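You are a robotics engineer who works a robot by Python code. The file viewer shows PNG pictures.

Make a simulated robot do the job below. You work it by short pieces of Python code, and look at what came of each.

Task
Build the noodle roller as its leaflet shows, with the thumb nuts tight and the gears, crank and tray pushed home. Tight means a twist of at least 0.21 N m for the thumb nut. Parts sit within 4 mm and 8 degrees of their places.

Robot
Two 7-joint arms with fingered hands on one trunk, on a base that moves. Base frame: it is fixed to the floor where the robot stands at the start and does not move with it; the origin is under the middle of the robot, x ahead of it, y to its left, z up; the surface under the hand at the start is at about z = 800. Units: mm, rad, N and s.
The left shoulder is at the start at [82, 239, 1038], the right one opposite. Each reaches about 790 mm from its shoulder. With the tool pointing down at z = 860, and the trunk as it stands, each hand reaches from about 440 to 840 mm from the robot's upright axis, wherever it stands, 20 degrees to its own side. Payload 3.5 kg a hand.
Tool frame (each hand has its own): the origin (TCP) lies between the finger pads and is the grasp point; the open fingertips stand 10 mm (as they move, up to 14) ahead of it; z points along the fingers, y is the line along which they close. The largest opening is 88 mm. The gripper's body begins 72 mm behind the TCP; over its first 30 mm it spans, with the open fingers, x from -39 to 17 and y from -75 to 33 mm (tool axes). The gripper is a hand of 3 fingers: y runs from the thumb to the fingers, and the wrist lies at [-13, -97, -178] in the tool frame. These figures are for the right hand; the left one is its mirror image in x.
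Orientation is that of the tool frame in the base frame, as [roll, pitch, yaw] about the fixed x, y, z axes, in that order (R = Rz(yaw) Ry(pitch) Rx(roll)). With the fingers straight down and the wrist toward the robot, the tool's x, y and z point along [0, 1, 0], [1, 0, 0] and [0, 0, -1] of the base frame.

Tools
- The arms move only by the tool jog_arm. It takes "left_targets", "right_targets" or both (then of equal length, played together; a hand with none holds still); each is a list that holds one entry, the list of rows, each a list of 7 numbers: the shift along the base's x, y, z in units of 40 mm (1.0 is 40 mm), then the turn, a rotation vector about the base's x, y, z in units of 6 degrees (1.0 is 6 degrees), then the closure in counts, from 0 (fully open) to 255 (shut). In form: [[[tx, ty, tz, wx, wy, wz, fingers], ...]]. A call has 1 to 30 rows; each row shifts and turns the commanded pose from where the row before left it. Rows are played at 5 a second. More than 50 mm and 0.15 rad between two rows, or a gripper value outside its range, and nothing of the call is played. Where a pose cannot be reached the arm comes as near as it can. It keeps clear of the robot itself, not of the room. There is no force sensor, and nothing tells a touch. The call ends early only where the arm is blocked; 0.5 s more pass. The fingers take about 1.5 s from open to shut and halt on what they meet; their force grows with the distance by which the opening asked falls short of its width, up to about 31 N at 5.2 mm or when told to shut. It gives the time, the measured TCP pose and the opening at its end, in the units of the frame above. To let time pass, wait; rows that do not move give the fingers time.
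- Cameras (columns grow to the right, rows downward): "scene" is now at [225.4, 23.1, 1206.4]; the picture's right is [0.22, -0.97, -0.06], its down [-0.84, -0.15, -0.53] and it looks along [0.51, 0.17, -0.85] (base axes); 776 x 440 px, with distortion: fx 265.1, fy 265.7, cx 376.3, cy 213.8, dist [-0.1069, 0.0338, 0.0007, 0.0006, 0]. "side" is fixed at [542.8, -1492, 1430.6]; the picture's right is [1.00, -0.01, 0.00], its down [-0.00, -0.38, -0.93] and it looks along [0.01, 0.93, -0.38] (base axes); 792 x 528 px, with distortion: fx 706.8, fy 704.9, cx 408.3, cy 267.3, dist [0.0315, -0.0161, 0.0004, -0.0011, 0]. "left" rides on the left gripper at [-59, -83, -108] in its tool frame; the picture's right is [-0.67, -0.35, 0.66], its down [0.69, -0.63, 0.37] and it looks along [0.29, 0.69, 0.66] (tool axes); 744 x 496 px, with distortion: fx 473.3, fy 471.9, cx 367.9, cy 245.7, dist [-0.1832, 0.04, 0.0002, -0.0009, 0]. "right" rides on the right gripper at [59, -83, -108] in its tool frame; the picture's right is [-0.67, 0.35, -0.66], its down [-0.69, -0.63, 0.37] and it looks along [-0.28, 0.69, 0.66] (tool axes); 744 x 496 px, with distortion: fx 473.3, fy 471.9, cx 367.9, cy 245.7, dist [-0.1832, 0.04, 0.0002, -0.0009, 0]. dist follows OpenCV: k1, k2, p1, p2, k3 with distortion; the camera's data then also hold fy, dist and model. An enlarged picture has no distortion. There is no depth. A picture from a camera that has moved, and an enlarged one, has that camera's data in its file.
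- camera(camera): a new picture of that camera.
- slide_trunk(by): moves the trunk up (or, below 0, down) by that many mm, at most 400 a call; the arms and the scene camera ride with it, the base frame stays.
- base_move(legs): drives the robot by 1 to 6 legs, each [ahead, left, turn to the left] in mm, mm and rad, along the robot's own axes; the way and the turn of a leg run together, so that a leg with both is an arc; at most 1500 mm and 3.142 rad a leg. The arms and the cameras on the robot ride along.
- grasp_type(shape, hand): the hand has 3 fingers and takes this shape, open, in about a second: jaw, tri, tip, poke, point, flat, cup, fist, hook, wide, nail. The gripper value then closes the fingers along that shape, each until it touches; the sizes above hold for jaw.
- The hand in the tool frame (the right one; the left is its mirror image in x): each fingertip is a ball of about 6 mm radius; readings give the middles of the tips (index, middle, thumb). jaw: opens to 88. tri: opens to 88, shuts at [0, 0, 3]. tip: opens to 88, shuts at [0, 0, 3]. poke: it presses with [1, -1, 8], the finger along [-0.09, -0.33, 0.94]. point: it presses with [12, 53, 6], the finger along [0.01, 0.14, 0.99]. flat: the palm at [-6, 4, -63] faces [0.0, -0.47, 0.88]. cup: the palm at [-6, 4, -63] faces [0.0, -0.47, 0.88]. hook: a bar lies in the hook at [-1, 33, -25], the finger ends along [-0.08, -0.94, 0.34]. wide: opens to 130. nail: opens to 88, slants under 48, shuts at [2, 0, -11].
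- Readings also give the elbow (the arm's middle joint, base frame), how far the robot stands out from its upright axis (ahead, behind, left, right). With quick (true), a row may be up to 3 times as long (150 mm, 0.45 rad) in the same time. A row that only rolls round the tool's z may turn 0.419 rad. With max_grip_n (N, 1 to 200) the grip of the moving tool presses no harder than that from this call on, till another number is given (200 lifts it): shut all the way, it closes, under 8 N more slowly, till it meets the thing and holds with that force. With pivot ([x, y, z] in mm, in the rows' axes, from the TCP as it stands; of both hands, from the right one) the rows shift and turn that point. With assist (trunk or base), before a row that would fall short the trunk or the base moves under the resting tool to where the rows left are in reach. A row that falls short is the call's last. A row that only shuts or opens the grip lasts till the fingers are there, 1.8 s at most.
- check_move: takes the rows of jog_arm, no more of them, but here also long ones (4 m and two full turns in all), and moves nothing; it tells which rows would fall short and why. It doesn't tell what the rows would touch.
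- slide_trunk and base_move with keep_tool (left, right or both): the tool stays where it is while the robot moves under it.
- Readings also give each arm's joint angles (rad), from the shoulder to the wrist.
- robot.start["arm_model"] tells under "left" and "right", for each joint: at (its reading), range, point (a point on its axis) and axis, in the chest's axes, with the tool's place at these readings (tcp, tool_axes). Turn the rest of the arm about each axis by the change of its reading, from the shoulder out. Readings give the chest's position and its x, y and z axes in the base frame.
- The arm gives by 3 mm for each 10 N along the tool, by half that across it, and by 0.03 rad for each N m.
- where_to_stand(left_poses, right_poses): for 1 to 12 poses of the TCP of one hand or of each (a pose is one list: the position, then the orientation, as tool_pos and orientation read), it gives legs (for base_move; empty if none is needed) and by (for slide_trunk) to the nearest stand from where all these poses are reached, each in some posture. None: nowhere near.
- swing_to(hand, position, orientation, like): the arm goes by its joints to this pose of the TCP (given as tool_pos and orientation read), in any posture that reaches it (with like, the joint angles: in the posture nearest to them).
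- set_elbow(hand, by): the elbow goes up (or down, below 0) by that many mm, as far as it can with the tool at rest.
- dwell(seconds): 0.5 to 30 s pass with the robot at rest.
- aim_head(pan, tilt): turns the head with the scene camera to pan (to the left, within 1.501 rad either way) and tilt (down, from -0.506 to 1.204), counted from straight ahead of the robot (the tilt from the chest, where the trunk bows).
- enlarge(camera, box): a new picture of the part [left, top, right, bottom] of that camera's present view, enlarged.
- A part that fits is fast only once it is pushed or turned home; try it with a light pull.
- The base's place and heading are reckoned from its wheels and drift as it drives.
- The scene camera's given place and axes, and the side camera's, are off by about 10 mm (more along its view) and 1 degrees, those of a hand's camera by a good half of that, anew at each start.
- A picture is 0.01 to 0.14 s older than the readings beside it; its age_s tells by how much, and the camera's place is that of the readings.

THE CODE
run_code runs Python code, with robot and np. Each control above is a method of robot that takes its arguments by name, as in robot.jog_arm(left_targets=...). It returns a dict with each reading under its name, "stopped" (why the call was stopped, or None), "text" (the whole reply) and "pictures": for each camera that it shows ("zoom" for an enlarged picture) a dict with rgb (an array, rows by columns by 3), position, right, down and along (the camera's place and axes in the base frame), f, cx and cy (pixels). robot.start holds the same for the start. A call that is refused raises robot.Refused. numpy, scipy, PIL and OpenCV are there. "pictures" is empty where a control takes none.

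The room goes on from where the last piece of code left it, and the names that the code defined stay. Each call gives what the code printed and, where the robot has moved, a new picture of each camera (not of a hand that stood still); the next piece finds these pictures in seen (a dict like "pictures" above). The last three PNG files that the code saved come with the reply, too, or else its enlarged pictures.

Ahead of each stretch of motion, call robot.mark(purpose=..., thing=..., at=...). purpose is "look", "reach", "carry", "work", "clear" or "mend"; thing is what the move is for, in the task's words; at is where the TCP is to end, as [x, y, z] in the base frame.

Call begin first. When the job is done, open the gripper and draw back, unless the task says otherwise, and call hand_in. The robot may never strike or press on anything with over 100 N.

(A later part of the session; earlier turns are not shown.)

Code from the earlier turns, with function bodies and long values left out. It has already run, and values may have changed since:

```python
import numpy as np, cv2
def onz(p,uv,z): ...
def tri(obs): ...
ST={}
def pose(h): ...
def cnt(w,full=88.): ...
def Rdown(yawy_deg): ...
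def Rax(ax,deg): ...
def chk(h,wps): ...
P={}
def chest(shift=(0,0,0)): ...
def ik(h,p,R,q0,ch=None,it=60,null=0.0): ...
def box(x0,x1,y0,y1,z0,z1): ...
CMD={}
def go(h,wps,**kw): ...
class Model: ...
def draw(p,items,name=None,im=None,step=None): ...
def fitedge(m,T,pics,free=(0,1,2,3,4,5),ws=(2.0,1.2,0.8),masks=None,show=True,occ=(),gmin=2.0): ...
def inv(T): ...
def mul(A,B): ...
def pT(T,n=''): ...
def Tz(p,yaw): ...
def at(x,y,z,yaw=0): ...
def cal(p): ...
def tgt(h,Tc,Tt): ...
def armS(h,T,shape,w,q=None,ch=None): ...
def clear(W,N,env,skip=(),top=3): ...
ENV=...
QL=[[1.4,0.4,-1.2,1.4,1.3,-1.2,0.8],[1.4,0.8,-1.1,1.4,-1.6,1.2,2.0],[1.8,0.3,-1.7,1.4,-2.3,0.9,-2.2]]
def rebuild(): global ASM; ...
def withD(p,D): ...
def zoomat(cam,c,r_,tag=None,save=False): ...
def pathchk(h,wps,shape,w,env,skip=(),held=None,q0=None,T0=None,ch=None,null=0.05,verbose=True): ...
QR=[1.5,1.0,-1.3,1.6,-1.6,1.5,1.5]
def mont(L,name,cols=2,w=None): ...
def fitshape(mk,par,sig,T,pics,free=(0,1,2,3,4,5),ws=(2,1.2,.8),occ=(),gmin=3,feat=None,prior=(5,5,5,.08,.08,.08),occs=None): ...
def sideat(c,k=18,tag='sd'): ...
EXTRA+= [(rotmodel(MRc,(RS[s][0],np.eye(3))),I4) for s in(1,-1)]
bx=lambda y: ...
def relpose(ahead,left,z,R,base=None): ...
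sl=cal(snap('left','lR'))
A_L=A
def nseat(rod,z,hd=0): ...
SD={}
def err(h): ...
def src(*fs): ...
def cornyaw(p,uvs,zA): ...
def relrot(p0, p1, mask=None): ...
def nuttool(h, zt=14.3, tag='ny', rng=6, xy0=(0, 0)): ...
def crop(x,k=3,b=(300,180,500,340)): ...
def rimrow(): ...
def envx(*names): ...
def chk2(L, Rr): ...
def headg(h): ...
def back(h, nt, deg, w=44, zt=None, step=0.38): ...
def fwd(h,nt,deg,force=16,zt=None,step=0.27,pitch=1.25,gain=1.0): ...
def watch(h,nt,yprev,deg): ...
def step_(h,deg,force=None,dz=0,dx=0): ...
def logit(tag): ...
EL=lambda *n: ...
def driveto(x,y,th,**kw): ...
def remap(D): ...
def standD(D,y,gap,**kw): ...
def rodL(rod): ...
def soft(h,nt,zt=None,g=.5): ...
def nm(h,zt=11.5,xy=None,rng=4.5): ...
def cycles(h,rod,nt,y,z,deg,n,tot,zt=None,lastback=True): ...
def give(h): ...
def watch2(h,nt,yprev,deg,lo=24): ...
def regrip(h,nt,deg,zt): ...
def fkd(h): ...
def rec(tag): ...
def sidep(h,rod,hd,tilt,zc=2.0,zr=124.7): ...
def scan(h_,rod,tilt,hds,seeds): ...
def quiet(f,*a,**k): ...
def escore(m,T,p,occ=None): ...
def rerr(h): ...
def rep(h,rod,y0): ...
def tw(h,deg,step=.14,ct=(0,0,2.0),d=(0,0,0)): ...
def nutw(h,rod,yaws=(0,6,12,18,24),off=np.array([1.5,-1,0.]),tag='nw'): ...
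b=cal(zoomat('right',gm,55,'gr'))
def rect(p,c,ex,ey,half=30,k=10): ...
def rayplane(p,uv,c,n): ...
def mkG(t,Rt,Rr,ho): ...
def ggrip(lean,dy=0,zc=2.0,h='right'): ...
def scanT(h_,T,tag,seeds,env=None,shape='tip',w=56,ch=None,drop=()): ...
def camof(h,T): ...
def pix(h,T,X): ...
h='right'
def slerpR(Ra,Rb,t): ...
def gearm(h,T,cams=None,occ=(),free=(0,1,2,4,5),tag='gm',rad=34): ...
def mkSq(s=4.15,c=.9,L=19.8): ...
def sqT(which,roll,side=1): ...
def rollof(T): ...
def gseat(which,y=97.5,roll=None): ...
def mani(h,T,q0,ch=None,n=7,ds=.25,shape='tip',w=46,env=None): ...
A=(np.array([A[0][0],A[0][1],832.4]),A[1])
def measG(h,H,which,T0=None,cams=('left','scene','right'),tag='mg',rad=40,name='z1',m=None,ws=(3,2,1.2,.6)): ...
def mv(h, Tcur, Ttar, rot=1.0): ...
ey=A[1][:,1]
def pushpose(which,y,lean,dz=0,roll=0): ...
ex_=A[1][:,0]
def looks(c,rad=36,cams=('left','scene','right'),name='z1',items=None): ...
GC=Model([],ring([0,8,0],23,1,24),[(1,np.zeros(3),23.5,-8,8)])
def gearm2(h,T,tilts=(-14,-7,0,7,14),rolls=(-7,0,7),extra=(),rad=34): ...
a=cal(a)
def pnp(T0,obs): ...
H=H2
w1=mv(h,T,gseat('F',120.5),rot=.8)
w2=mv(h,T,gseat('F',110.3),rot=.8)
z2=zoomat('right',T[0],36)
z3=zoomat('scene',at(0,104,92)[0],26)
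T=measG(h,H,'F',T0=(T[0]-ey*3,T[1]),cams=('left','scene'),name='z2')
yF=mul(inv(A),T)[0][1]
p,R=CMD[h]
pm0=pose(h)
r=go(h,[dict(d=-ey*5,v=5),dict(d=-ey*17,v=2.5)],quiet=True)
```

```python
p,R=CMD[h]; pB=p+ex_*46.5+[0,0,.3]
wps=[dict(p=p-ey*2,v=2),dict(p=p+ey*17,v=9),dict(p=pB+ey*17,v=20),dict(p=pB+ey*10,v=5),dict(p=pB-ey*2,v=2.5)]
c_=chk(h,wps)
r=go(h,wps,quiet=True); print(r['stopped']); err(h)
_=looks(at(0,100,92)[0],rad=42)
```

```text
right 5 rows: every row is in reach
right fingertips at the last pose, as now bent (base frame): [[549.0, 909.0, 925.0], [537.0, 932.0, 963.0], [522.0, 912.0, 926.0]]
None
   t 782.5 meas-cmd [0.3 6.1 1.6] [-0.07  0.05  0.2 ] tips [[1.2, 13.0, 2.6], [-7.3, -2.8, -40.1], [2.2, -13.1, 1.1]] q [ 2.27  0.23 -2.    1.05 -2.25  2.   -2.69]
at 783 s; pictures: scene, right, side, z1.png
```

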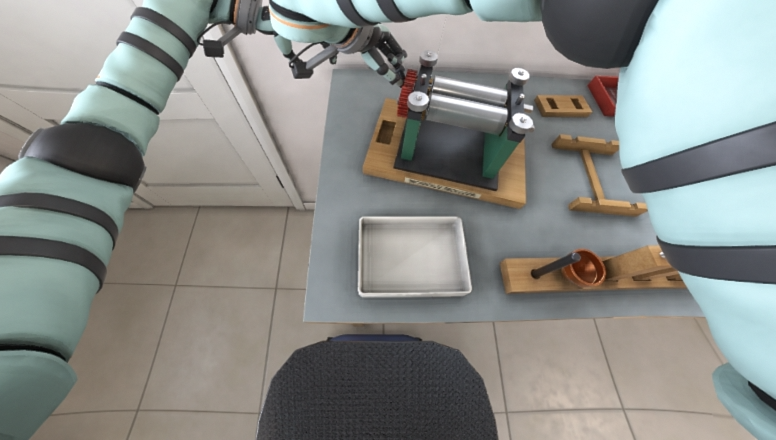

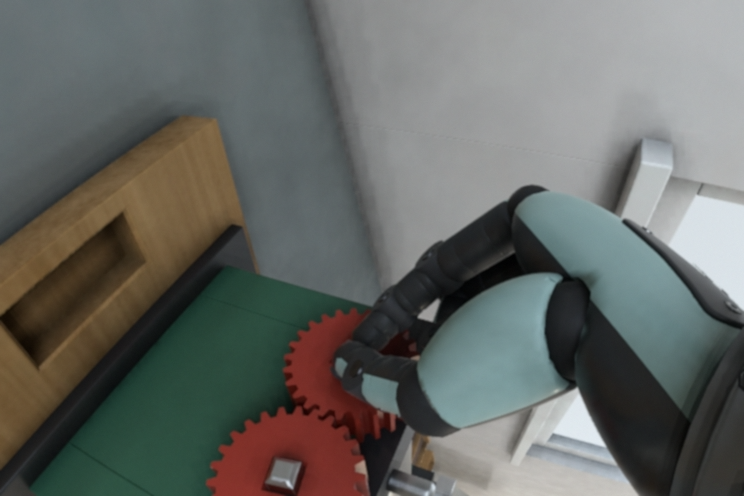

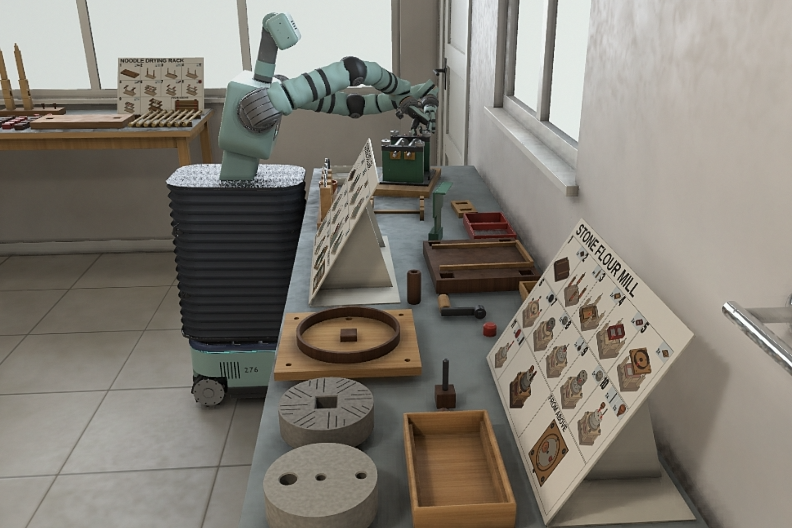

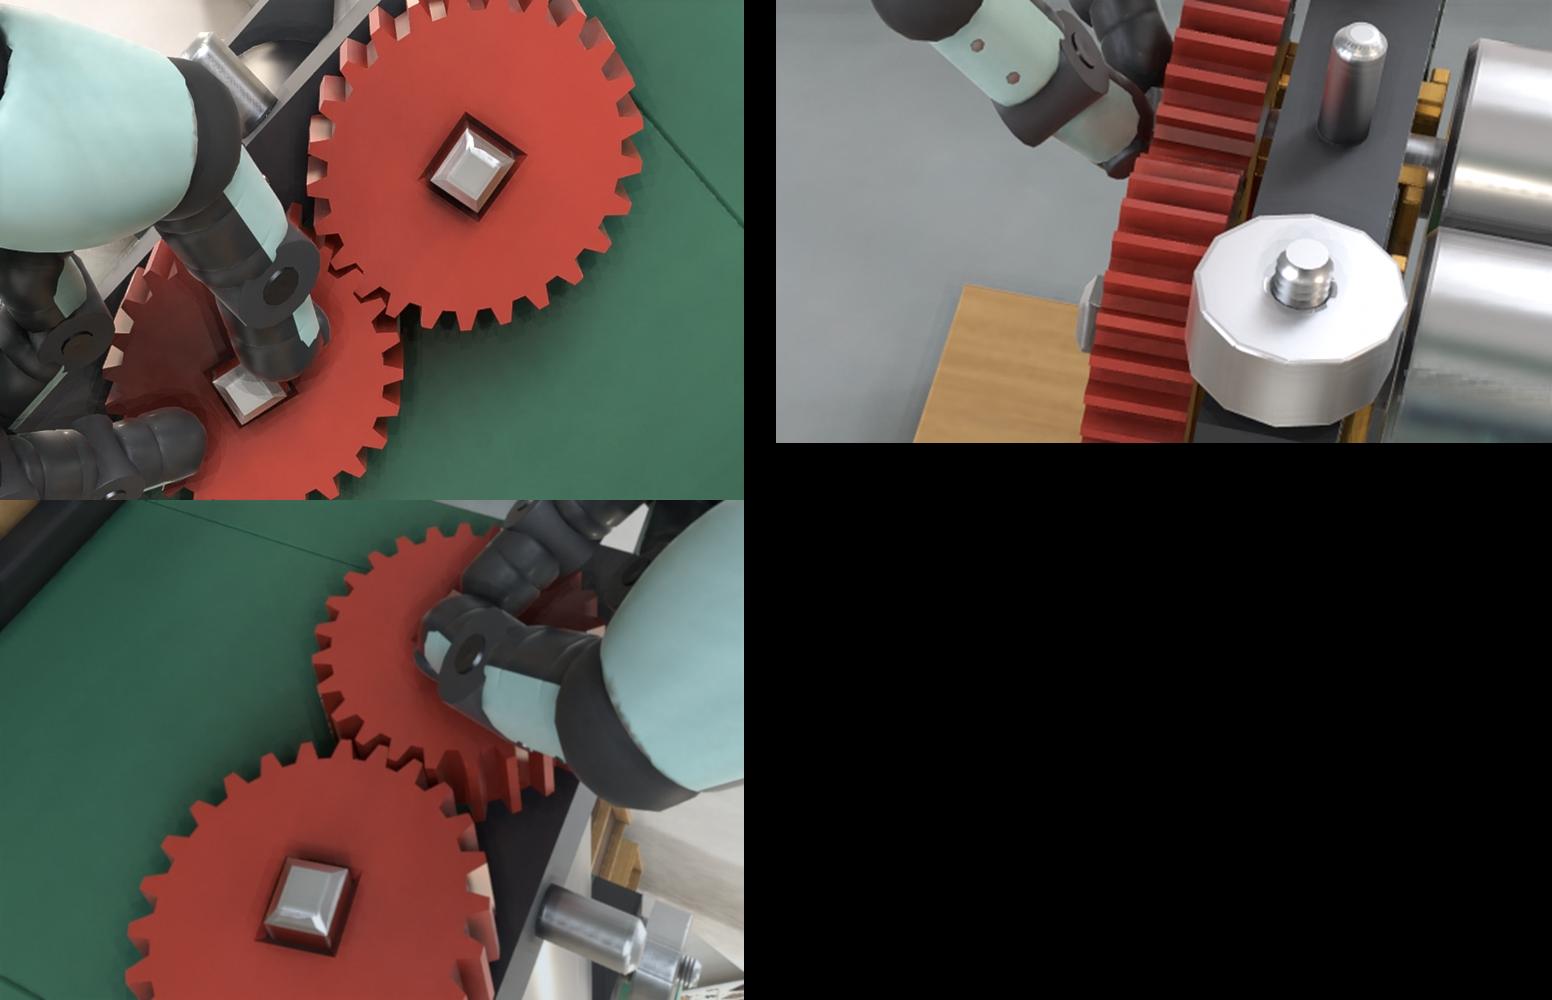

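```python
EXTRA.append((GC,mul(inv(A),gseat('F',96.7)))); rebuild()
gp=ENV['guard'][1][0]; print(gp,ENV['guard'][0].boxes)
sg=withD(sideat(gp+[10,0,70],42,'gu_side'),mul(A,SD['rel']))
mont([P['guard_s'],P['guard_l'],sg,P['g450_rf']],'z1')
for k in ('guard_s','guard_l','g450_rf'): print(k,P[k]['position'])
```

```text
[615.805 283.802 800.   ] [array([-15.,  40., -50.,  50.,   0., 135.])]
guard_s [ 221.5  464.1 1219. ]
guard_l [ 541.5  455.2 1029.1]
g450_rf [ 419.8  730.1 1222.3]
at 783 s; pictures: z1.png
```

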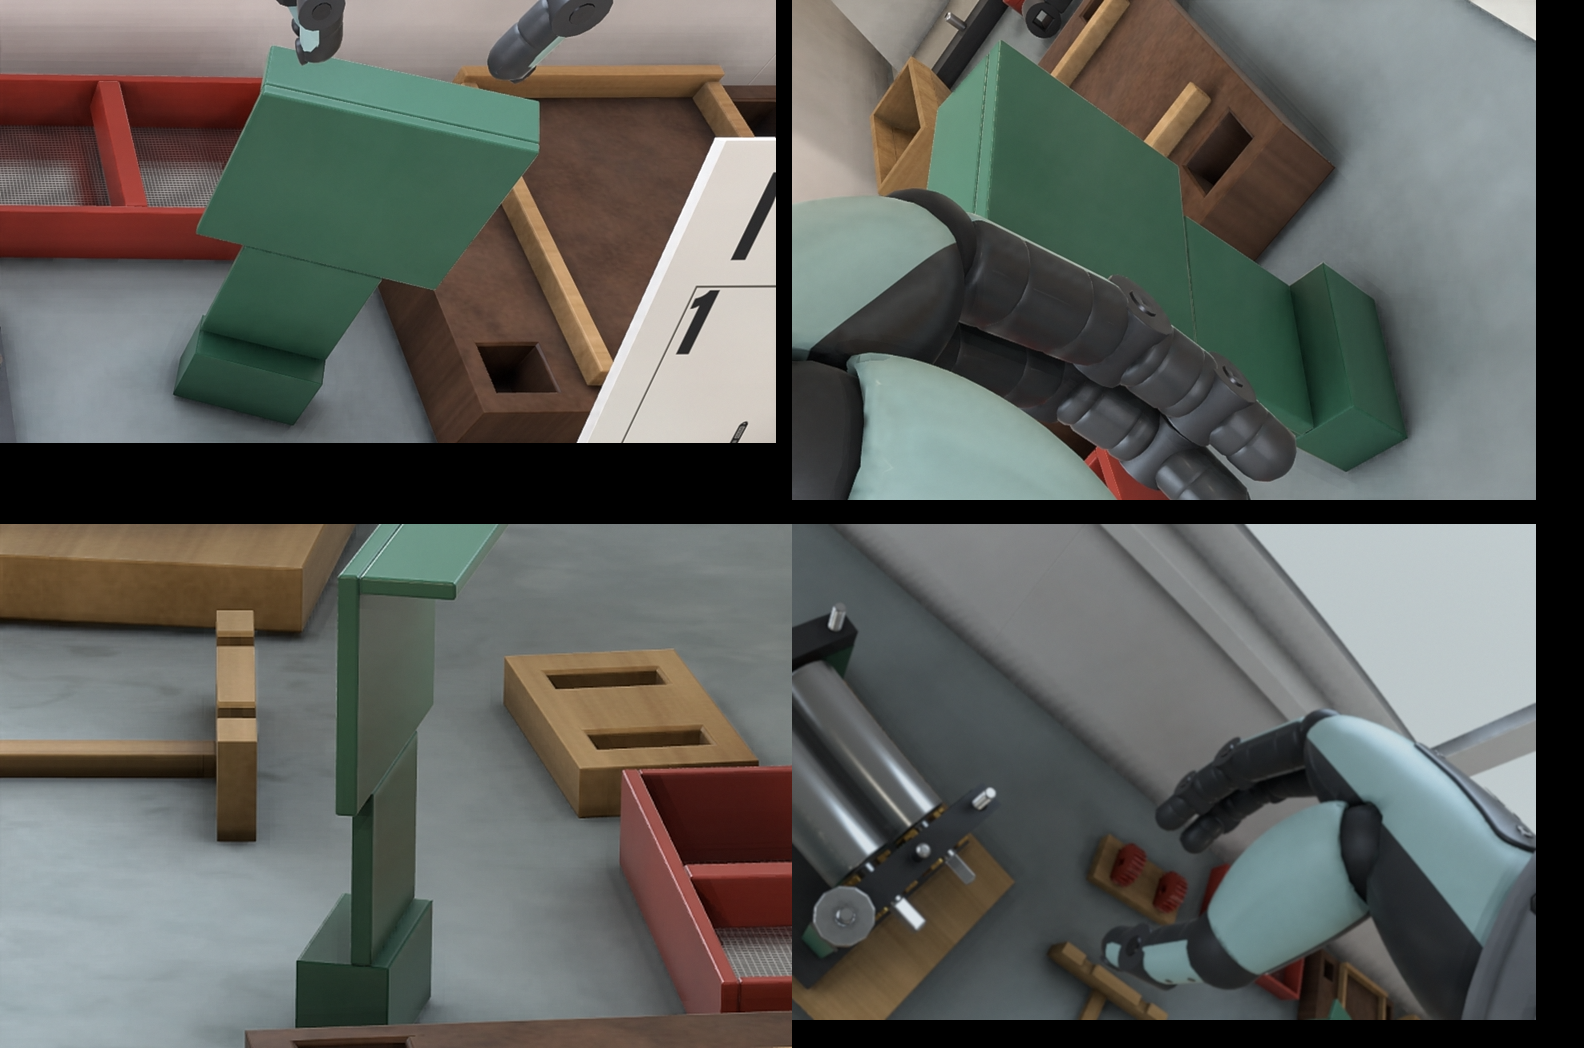

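```python
gs,gl=cal(P['guard_s']),cal(P['guard_l'])
for n,u1,u2 in (('plate top R',(539,147),(210,41)),('plate bot R',(436,291),(388,166)),('foot bot R',(294,424),(584,300)),('foot bot L',(173,394),(615,437))): print(n,tri([(gs,u1),(gl,u2)]))
def mkGu(a,fy,hf,t,py,b,z0,z1,ov,ot):
    return Model([np.array([-a,a,-fy,fy,0,hf]),np.array([-a,a,py-t,py,hf,z0]),np.array([-b,b,py-t,py,z0,z1]),np.array([-b,b,py-t-ov,py-t,z1-ot,z1])])
def mkGu(a,fy,hf,t,py,b,z0,z1,ov,ot,_f=mkGu):
    m=_f(a,fy,hf,t,py,b,z0,z1,ov,ot); 
    if not m.edges: m.edges=sum([box(*bb) for bb in m.boxes],[])
    return m
print(len(mkGu(30,13,22,6,3,50,75,145,28,4).edges))
```

```text
plate top R (array([618.039, 199.225, 946.935]), [1.0, 1.0])
plate bot R (array([617.31 , 197.519, 879.195]), [0.1, 0.1])
foot bot R (array([607.577, 223.239, 800.567]), [0.7, 0.7])
foot bot L (array([621.329, 281.219, 800.949]), [0.0, 0.0])
48
at 783 s; pictures: none, as the robot has not moved
```

```python
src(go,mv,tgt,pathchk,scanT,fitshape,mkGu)
print(pT(A))
```

```text
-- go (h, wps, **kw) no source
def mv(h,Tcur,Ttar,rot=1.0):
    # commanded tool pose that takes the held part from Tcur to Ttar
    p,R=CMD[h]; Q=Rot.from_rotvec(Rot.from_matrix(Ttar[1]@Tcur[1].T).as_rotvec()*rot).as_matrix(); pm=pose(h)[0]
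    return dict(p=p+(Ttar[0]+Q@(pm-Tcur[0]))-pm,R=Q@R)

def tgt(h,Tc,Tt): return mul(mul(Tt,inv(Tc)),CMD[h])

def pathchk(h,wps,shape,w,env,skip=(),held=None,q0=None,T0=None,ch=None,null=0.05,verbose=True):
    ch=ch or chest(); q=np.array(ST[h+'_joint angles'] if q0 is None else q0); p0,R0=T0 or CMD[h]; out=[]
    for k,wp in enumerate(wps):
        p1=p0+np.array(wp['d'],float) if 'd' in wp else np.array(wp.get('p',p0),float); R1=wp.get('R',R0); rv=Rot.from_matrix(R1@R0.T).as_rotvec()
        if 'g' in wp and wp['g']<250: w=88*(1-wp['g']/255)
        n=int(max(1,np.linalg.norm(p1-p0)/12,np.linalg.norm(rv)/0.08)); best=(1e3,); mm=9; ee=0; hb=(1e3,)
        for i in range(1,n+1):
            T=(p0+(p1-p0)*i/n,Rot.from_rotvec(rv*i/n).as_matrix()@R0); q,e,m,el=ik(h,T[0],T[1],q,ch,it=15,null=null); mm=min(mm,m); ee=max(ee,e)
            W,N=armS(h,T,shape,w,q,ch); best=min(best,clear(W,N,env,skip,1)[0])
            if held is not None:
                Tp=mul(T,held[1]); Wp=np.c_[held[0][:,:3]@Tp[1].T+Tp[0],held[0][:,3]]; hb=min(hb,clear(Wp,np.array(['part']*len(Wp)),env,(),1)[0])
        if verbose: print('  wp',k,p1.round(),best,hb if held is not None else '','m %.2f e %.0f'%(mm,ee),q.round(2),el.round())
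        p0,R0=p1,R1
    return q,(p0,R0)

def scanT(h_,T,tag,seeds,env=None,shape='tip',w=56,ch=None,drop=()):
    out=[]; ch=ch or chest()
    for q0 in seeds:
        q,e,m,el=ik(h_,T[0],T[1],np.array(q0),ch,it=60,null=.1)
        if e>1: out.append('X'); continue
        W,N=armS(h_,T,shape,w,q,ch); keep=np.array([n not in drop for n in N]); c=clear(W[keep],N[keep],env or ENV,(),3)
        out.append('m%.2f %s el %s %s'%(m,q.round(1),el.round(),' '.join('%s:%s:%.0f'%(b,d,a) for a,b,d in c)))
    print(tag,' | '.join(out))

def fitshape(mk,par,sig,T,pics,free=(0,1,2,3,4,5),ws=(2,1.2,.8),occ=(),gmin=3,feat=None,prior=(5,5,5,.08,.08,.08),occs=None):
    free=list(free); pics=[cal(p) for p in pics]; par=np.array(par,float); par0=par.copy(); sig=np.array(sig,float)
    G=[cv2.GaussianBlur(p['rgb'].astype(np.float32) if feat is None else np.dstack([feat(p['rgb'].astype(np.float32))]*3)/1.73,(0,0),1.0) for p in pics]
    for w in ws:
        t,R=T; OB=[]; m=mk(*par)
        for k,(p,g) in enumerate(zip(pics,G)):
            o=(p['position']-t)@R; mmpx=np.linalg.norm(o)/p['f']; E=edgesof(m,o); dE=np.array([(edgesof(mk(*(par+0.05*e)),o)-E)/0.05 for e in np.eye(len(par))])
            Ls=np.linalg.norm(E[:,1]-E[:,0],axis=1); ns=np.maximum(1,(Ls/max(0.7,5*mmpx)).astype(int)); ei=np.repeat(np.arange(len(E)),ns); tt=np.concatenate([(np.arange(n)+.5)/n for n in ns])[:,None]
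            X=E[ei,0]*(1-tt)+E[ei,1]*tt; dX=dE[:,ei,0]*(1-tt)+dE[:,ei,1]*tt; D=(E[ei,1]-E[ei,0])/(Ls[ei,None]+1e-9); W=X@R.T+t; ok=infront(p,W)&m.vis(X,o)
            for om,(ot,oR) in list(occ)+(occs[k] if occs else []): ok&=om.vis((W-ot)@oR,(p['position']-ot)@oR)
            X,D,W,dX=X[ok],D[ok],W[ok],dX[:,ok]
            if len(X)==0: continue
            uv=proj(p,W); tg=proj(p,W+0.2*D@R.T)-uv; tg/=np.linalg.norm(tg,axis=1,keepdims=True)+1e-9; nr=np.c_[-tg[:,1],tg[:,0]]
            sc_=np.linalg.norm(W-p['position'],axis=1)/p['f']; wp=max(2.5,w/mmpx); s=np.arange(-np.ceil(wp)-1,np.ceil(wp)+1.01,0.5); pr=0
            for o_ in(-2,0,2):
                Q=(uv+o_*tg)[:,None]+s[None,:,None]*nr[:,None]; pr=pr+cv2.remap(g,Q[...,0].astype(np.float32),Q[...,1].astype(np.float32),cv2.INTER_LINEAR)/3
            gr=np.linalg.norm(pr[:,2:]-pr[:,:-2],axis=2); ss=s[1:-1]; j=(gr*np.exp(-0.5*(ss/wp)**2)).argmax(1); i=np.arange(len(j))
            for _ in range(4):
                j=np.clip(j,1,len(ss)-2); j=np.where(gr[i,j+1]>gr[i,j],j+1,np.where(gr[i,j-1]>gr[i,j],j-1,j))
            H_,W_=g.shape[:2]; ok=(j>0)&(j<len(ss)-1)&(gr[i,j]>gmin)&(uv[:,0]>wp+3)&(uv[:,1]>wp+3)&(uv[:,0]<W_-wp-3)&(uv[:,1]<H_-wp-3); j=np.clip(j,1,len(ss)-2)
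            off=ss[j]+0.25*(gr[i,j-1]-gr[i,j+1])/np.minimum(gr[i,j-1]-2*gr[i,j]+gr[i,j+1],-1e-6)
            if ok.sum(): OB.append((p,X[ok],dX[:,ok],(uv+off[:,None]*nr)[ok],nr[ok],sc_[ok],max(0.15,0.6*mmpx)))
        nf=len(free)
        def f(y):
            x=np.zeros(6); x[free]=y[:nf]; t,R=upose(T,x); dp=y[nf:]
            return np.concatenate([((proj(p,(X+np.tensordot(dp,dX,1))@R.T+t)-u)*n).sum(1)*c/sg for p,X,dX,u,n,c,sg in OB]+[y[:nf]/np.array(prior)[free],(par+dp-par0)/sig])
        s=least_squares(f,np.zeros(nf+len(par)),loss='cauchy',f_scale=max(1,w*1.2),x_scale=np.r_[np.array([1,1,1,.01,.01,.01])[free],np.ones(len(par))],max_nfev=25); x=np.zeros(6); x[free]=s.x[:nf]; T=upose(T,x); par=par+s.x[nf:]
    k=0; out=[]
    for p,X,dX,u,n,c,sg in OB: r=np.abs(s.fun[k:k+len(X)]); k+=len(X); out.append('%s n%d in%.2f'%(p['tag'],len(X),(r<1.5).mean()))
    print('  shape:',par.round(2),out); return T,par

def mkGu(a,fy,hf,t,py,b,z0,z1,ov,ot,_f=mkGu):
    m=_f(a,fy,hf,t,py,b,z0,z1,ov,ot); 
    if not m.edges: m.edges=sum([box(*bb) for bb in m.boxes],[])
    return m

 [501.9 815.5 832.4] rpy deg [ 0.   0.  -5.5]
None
at 783 s; pictures: none, as the robot has not moved
```

```python
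import inspect
print([k for k in P.keys()][-60:])
mont([P['guard_s'],P['guard_l'],P['gu_side']],'m1.png')
mont([P['lf3'],P['lf4']],'m2.png')
```

```text
<lambda> (y)
['m2_sw', 'm2_side', 'm3_full', 'm3_right', 'm3_scene', 'm3_sw', 'm3_side', 'lg', 'fa_right', 'g450_r', 'g450_s', 'g450_sd', 'g450_side', 'g450_rf', 'rs2', 'rl2', 'nutA_s', 'nutB_s', 'nutB_l', 'rs2z', 'nb_s2', 'nA_s', 'ck_left', 'hp_left', 'ck_scene', 'hp_scene', 'ck_side', 'ck_lf', 'ck_sf', 'ck_right', 'ck_rf', 'rf2_right', 'ihl', 'ihr', 'm3_left', 'nw', 'gs', 'gr', 'gsd', 'gl', 'gsd2', 'gl2', 'gm', 'sq_lf', 'sqB', 'sqF', 'scene_z', 'mg_fleft', 'mgleft', 'mgscene', 'mg_fright', 'mgright', 'right_z', 'lkleft', 'lkscene', 'lkright', 'za', 'zb', 'gB', 'gu_side']
at 783 s; pictures: m1.png.png, m2.png.png
```

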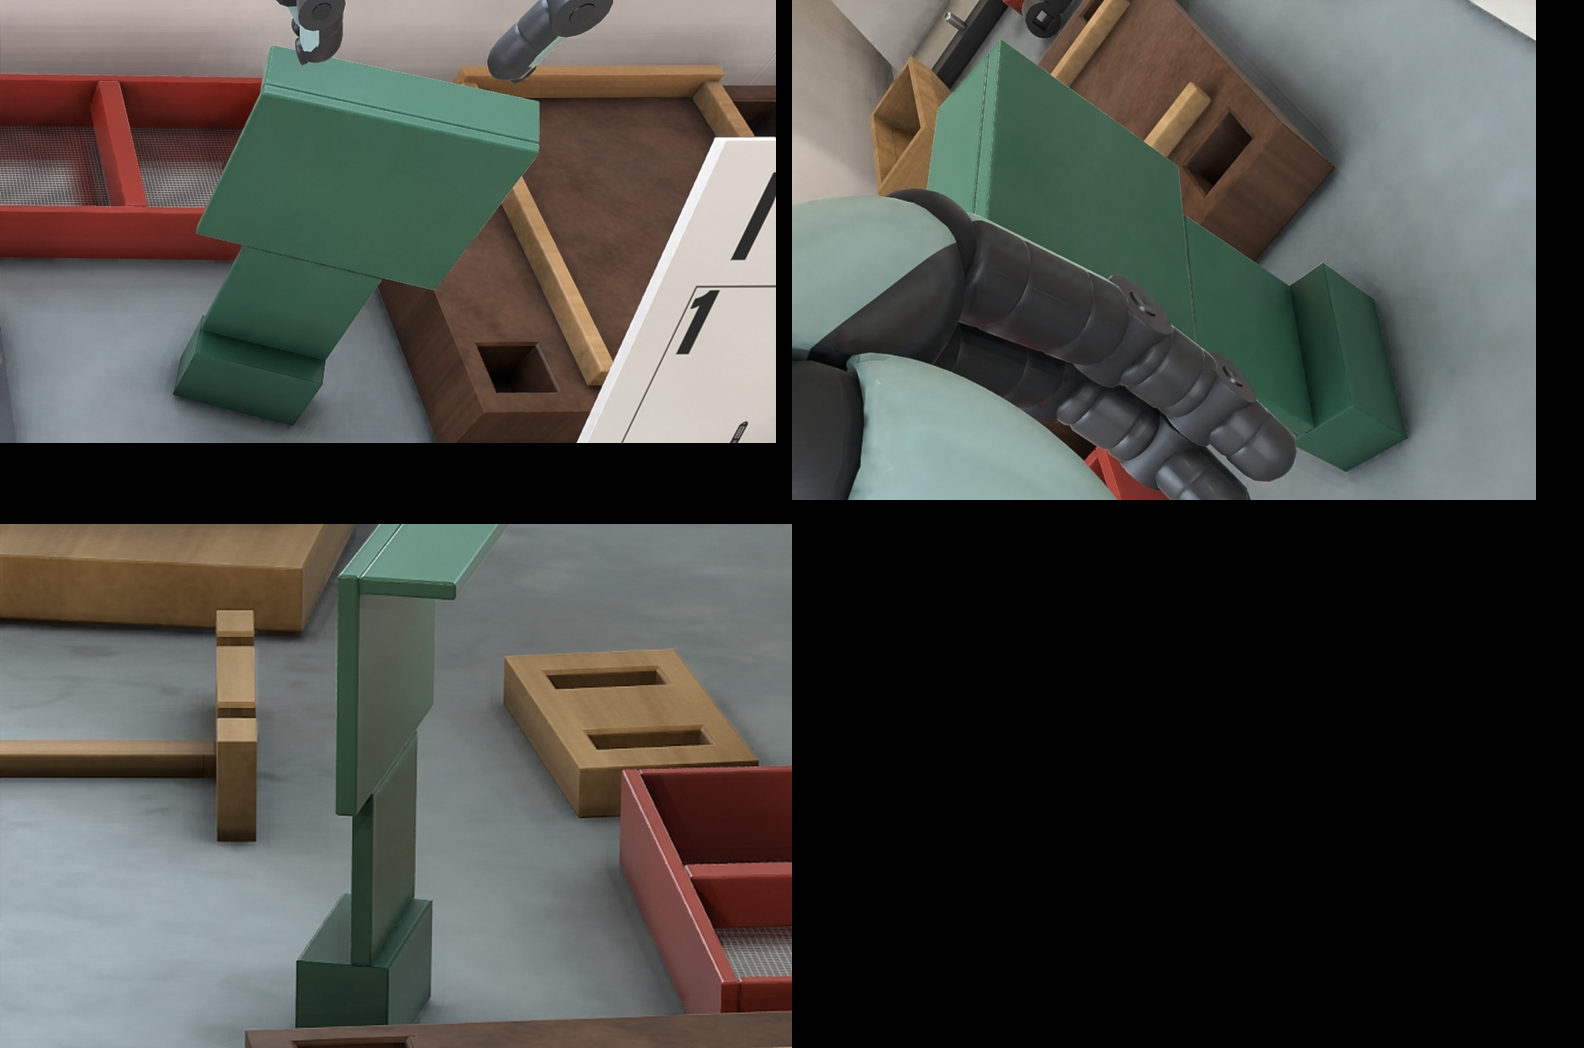

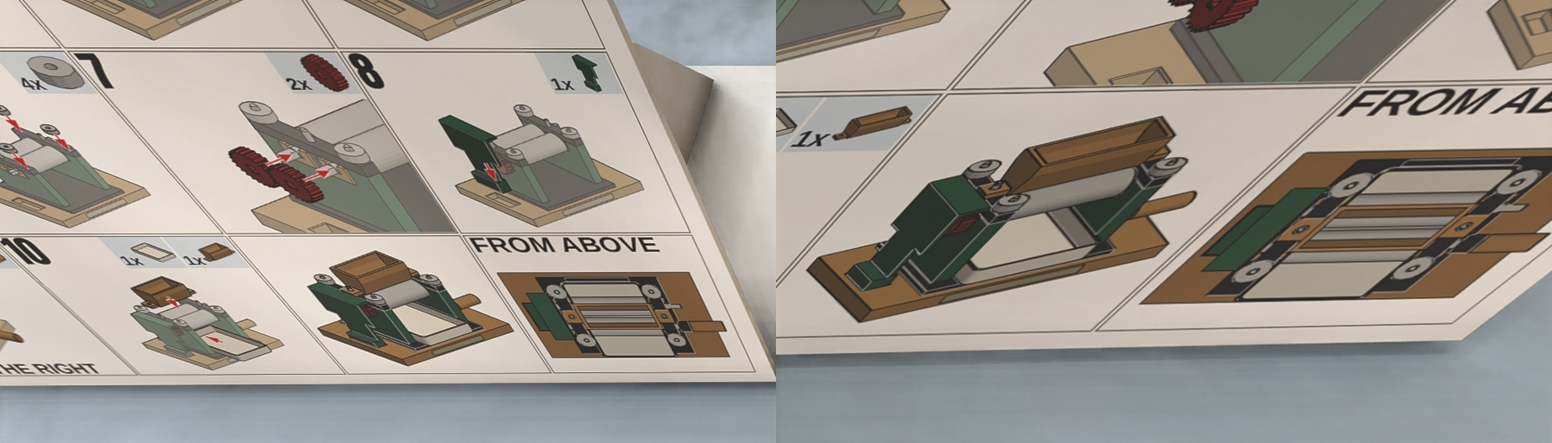

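```python
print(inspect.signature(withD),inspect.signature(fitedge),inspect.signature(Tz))
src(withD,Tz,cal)
parG=[30,13,22,6,3,50,78,146,28,4]
mG=mkGu(*parG); print(mG.boxes)
TG0=Tz(627.1,249.2,801,np.radians(76.7))
print(pT(TG0))
print(gs['position'],gl['position'],P['gu_side']['position'])
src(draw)
```

```text
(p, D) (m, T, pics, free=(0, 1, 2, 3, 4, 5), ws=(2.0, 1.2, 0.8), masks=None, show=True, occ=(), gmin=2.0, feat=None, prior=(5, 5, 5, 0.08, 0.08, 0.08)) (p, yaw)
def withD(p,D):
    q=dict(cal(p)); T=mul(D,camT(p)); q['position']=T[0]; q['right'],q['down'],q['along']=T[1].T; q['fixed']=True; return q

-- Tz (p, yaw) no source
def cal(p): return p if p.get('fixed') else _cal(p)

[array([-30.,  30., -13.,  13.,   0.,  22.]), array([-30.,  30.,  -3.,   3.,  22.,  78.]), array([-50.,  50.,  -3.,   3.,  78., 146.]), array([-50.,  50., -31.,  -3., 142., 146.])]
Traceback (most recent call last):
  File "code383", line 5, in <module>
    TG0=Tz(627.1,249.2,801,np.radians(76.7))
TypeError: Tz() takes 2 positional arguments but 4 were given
at 783 s; pictures: none, as the robot has not moved
```

```python
TG0=Tz([627.1,249.2,801],np.radians(76.7)); print(pT(TG0))
print(gs['position'],gl['position'],P['gu_side']['position'],gs.get('fixed'),P['gu_side'].get('fixed'))
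print(SD.keys(), pT(SD['rel']))
gsd_=withD(P['gu_side'],mul(A_L,SD['rel'])) if not P['gu_side'].get('fixed') else P['gu_side']
print(gsd_['position'])
TG1,parG1=fitshape(mkGu,parG,[3,2,3,1.5,3,5,8,5,5,1.5],TG0,[gs,gl],free=(0,1,5),ws=(4,3,2,1.2))
pT(TG1)
mG=mkGu(*parG1)
ims=[draw(p,[(mG,TG1)]) for p in (gs,gl,gsd_)]
print(type(ims[0]))
mont(ims,'m1')
```

```text
[627.1 249.2 801. ] rpy deg [0.  0.  1.3]
None
[ 225.097  472.117 1220.877] [ 538.951  461.141 1027.293] [  542.7 -1492.   1430.6] None None
 [-407.8 -877.5 -829.8] rpy deg [-0.   0.1 10. ]
dict_keys(['rel']) None
[  589.277 -1490.04   1437.194]
  shape: [ 25.35  19.32  22.82   4.12   4.34  49.68  76.34 147.01  27.77   5.19] ['guard_s n73 in0.58', 'guard_l n265 in0.53']
 [626.4 247.6 801. ] rpy deg [0.  0.  3.6]
<class 'PIL.Image.Image'>
at 783 s; pictures: m1.png
```

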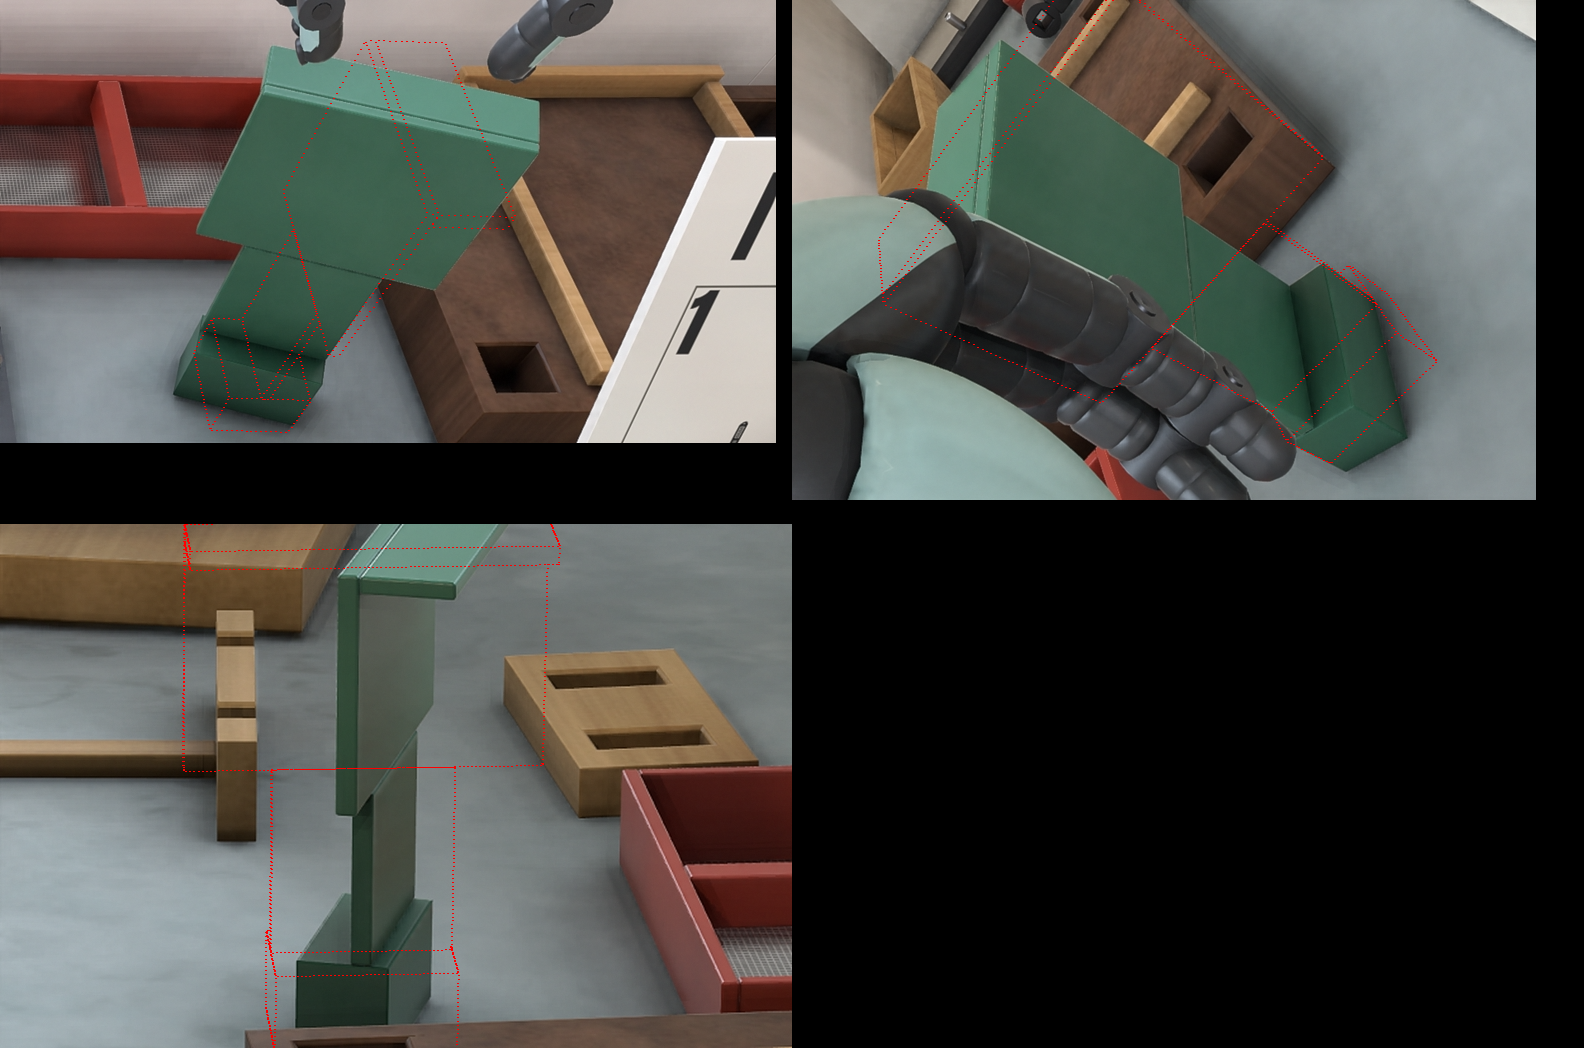

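```python
TG0=Tz([627.1,249.2,801],76.7)
parG=[30,13,22,6,3,50,78,146,28,4]
TG1,parG1=fitshape(mkGu,parG,[3,2,3,1.5,3,5,8,5,5,1.5],TG0,[gs,gl],free=(0,1,5),ws=(4,3,2,1.2))
pT(TG1)
mG=mkGu(*parG1)
ims=[draw(p,[(mG,TG1)]) for p in (gs,gl,gsd_)]
mont(ims,'m1')
```

```text
shape: [ 29.81  12.85  29.08  -0.13  -2.34  51.91  78.49 145.78  31.15   2.32] ['guard_s n585 in0.71', 'guard_l n549 in0.63']
 [626.9 249.7 801. ] rpy deg [ 0.   0.  76.8]
at 783 s; pictures: m1.png
```

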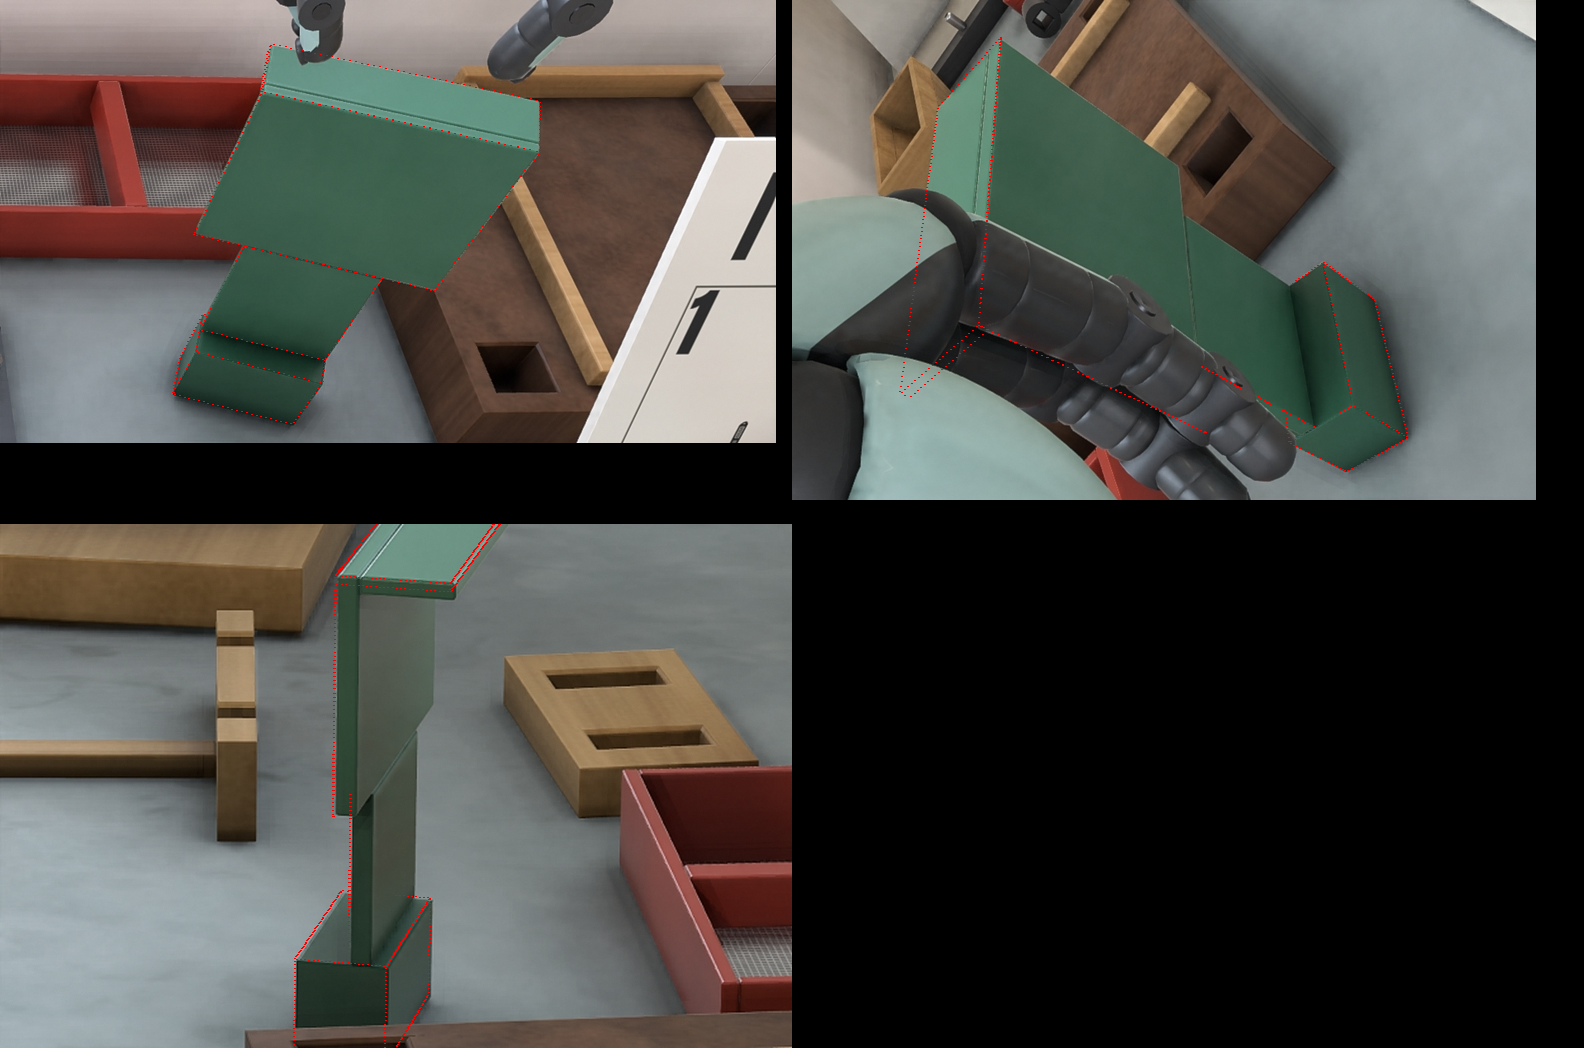

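```python
parG1=np.array([29.9,12.9,29.1,5.5,-2.8,52,78.5,146,27.5,4.4])
TG1,parG1=fitshape(mkGu,parG1,[.5,.5,1,.5,1,1,1,1,1,.5],TG1,[gs,gl,gsd_],free=(0,1,5),ws=(2,1.2,.8)); pT(TG1)
mG=mkGu(*parG1); print(np.round(mG.boxes,1))
sl=at(A,[0,127.75,-15]) if callable(at) else None
print(sl)
a=cal(zoomat('left',sl,55,'slotl')); b=cal(zoomat('scene',sl,55,'slots'))
for k in ST:
    if 'tip' in k or 'open' in k: print(k,ST[k])
mont([a,b],'m1')
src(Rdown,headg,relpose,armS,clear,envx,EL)
print(list(ENV.keys()) if isinstance(ENV,dict) else type(ENV))
```

```text
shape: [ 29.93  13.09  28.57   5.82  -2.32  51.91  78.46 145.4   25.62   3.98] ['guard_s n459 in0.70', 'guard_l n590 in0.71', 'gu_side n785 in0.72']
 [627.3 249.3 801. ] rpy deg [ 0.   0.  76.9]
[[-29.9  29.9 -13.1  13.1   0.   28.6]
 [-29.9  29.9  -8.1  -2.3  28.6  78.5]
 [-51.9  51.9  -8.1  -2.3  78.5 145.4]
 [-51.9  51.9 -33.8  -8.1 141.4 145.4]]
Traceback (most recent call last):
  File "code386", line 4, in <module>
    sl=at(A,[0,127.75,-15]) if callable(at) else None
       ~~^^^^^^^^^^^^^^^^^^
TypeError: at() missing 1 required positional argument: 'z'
at 783 s; pictures: none, as the robot has not moved
```

```python
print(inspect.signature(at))
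W=lambda T,v: T[0]+T[1]@np.array(v,float)
sl=W(A,[0,127.75,-15]); print(sl)
a=cal(zoomat('left',sl,55,'slotl')); b=cal(zoomat('scene',sl,55,'slots'))
for k in ST:
    if 'tip' in k or 'open' in k: print(k,ST[k])
mont([a,b],'m1')
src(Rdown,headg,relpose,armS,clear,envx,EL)
print(list(ENV.keys()) if isinstance(ENV,dict) else type(ENV))
```

```text
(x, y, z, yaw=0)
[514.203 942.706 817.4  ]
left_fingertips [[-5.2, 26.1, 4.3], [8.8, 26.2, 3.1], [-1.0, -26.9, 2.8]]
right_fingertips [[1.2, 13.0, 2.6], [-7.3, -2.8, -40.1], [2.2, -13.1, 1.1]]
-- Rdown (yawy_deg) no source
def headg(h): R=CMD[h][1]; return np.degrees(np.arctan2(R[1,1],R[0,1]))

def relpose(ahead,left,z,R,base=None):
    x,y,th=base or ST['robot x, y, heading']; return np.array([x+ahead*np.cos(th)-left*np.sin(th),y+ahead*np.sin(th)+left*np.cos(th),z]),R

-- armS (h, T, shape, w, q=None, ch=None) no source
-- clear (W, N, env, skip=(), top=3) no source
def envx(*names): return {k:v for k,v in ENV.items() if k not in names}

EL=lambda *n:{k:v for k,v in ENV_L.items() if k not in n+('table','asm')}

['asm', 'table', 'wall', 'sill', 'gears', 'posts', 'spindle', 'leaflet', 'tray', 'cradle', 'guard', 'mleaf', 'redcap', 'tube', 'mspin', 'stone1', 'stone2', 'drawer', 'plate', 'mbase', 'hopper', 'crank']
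at 783 s; pictures: m1.png
```

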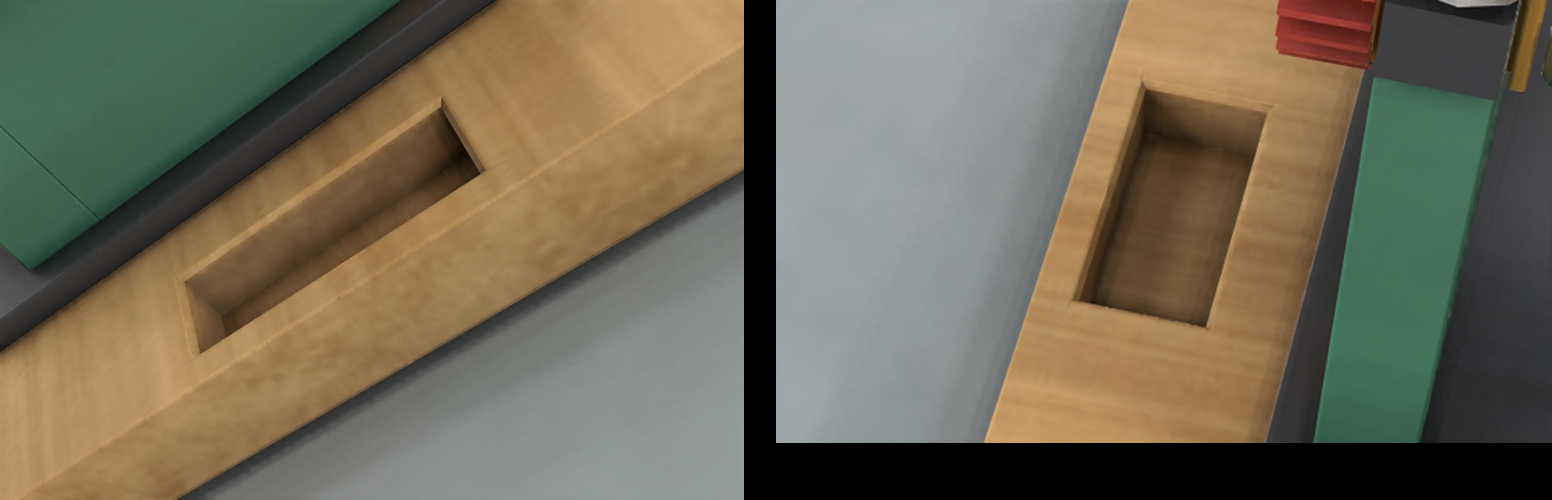

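```python
iA=inv(A)
for ul,us in (((442,107),(431,326)),((481,171),(305,301)),((185,283),(491,113)),((201,351),(369,89))):
    X,r=tri([(a,ul),(b,us)]); print(W(iA,X).round(1),np.round(r,1), W(iA,onz(a,ul,A[0][2]-9.5)).round(1), W(iA,onz(b,us,A[0][2]-9.5)).round(1))
for z in (-20,-22,-24,-26):
    print(z,W(iA,onz(a,(222,316),A[0][2]+z)).round(1),W(iA,onz(a,(466,147),A[0][2]+z)).round(1),W(iA,onz(b,(366,131),A[0][2]+z)).round(1))
print(Rdown(0),Rdown(-90))
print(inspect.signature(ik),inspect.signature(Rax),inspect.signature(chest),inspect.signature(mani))
print(QL,QR)
print(ST['left_joint angles'],ST['right_joint angles'])
print([ (y,bx(y)) for y in (300,400,600,800)])
```

```text
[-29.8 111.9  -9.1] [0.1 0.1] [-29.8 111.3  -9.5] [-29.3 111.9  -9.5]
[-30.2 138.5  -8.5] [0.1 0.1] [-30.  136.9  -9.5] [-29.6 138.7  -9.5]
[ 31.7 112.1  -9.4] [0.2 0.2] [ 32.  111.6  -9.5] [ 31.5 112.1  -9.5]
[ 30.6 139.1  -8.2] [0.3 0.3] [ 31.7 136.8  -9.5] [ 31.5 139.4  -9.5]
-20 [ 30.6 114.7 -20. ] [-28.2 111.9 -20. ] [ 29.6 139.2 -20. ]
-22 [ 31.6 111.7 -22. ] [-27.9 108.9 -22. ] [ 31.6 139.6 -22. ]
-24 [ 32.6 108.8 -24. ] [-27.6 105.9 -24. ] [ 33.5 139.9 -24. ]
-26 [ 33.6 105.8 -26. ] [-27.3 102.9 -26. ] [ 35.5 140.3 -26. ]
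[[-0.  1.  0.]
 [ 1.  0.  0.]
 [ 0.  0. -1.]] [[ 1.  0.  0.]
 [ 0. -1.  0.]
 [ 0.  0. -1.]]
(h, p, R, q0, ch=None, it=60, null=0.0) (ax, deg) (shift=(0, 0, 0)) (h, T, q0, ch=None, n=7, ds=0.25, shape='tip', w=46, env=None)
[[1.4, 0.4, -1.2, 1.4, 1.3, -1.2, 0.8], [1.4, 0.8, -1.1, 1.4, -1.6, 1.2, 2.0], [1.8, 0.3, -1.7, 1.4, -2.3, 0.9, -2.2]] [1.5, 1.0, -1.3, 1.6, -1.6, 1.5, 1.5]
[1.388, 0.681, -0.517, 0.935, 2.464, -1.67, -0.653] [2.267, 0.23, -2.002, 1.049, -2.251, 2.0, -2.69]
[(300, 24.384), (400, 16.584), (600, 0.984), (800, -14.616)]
at 783 s; pictures: none, as the robot has not moved
```

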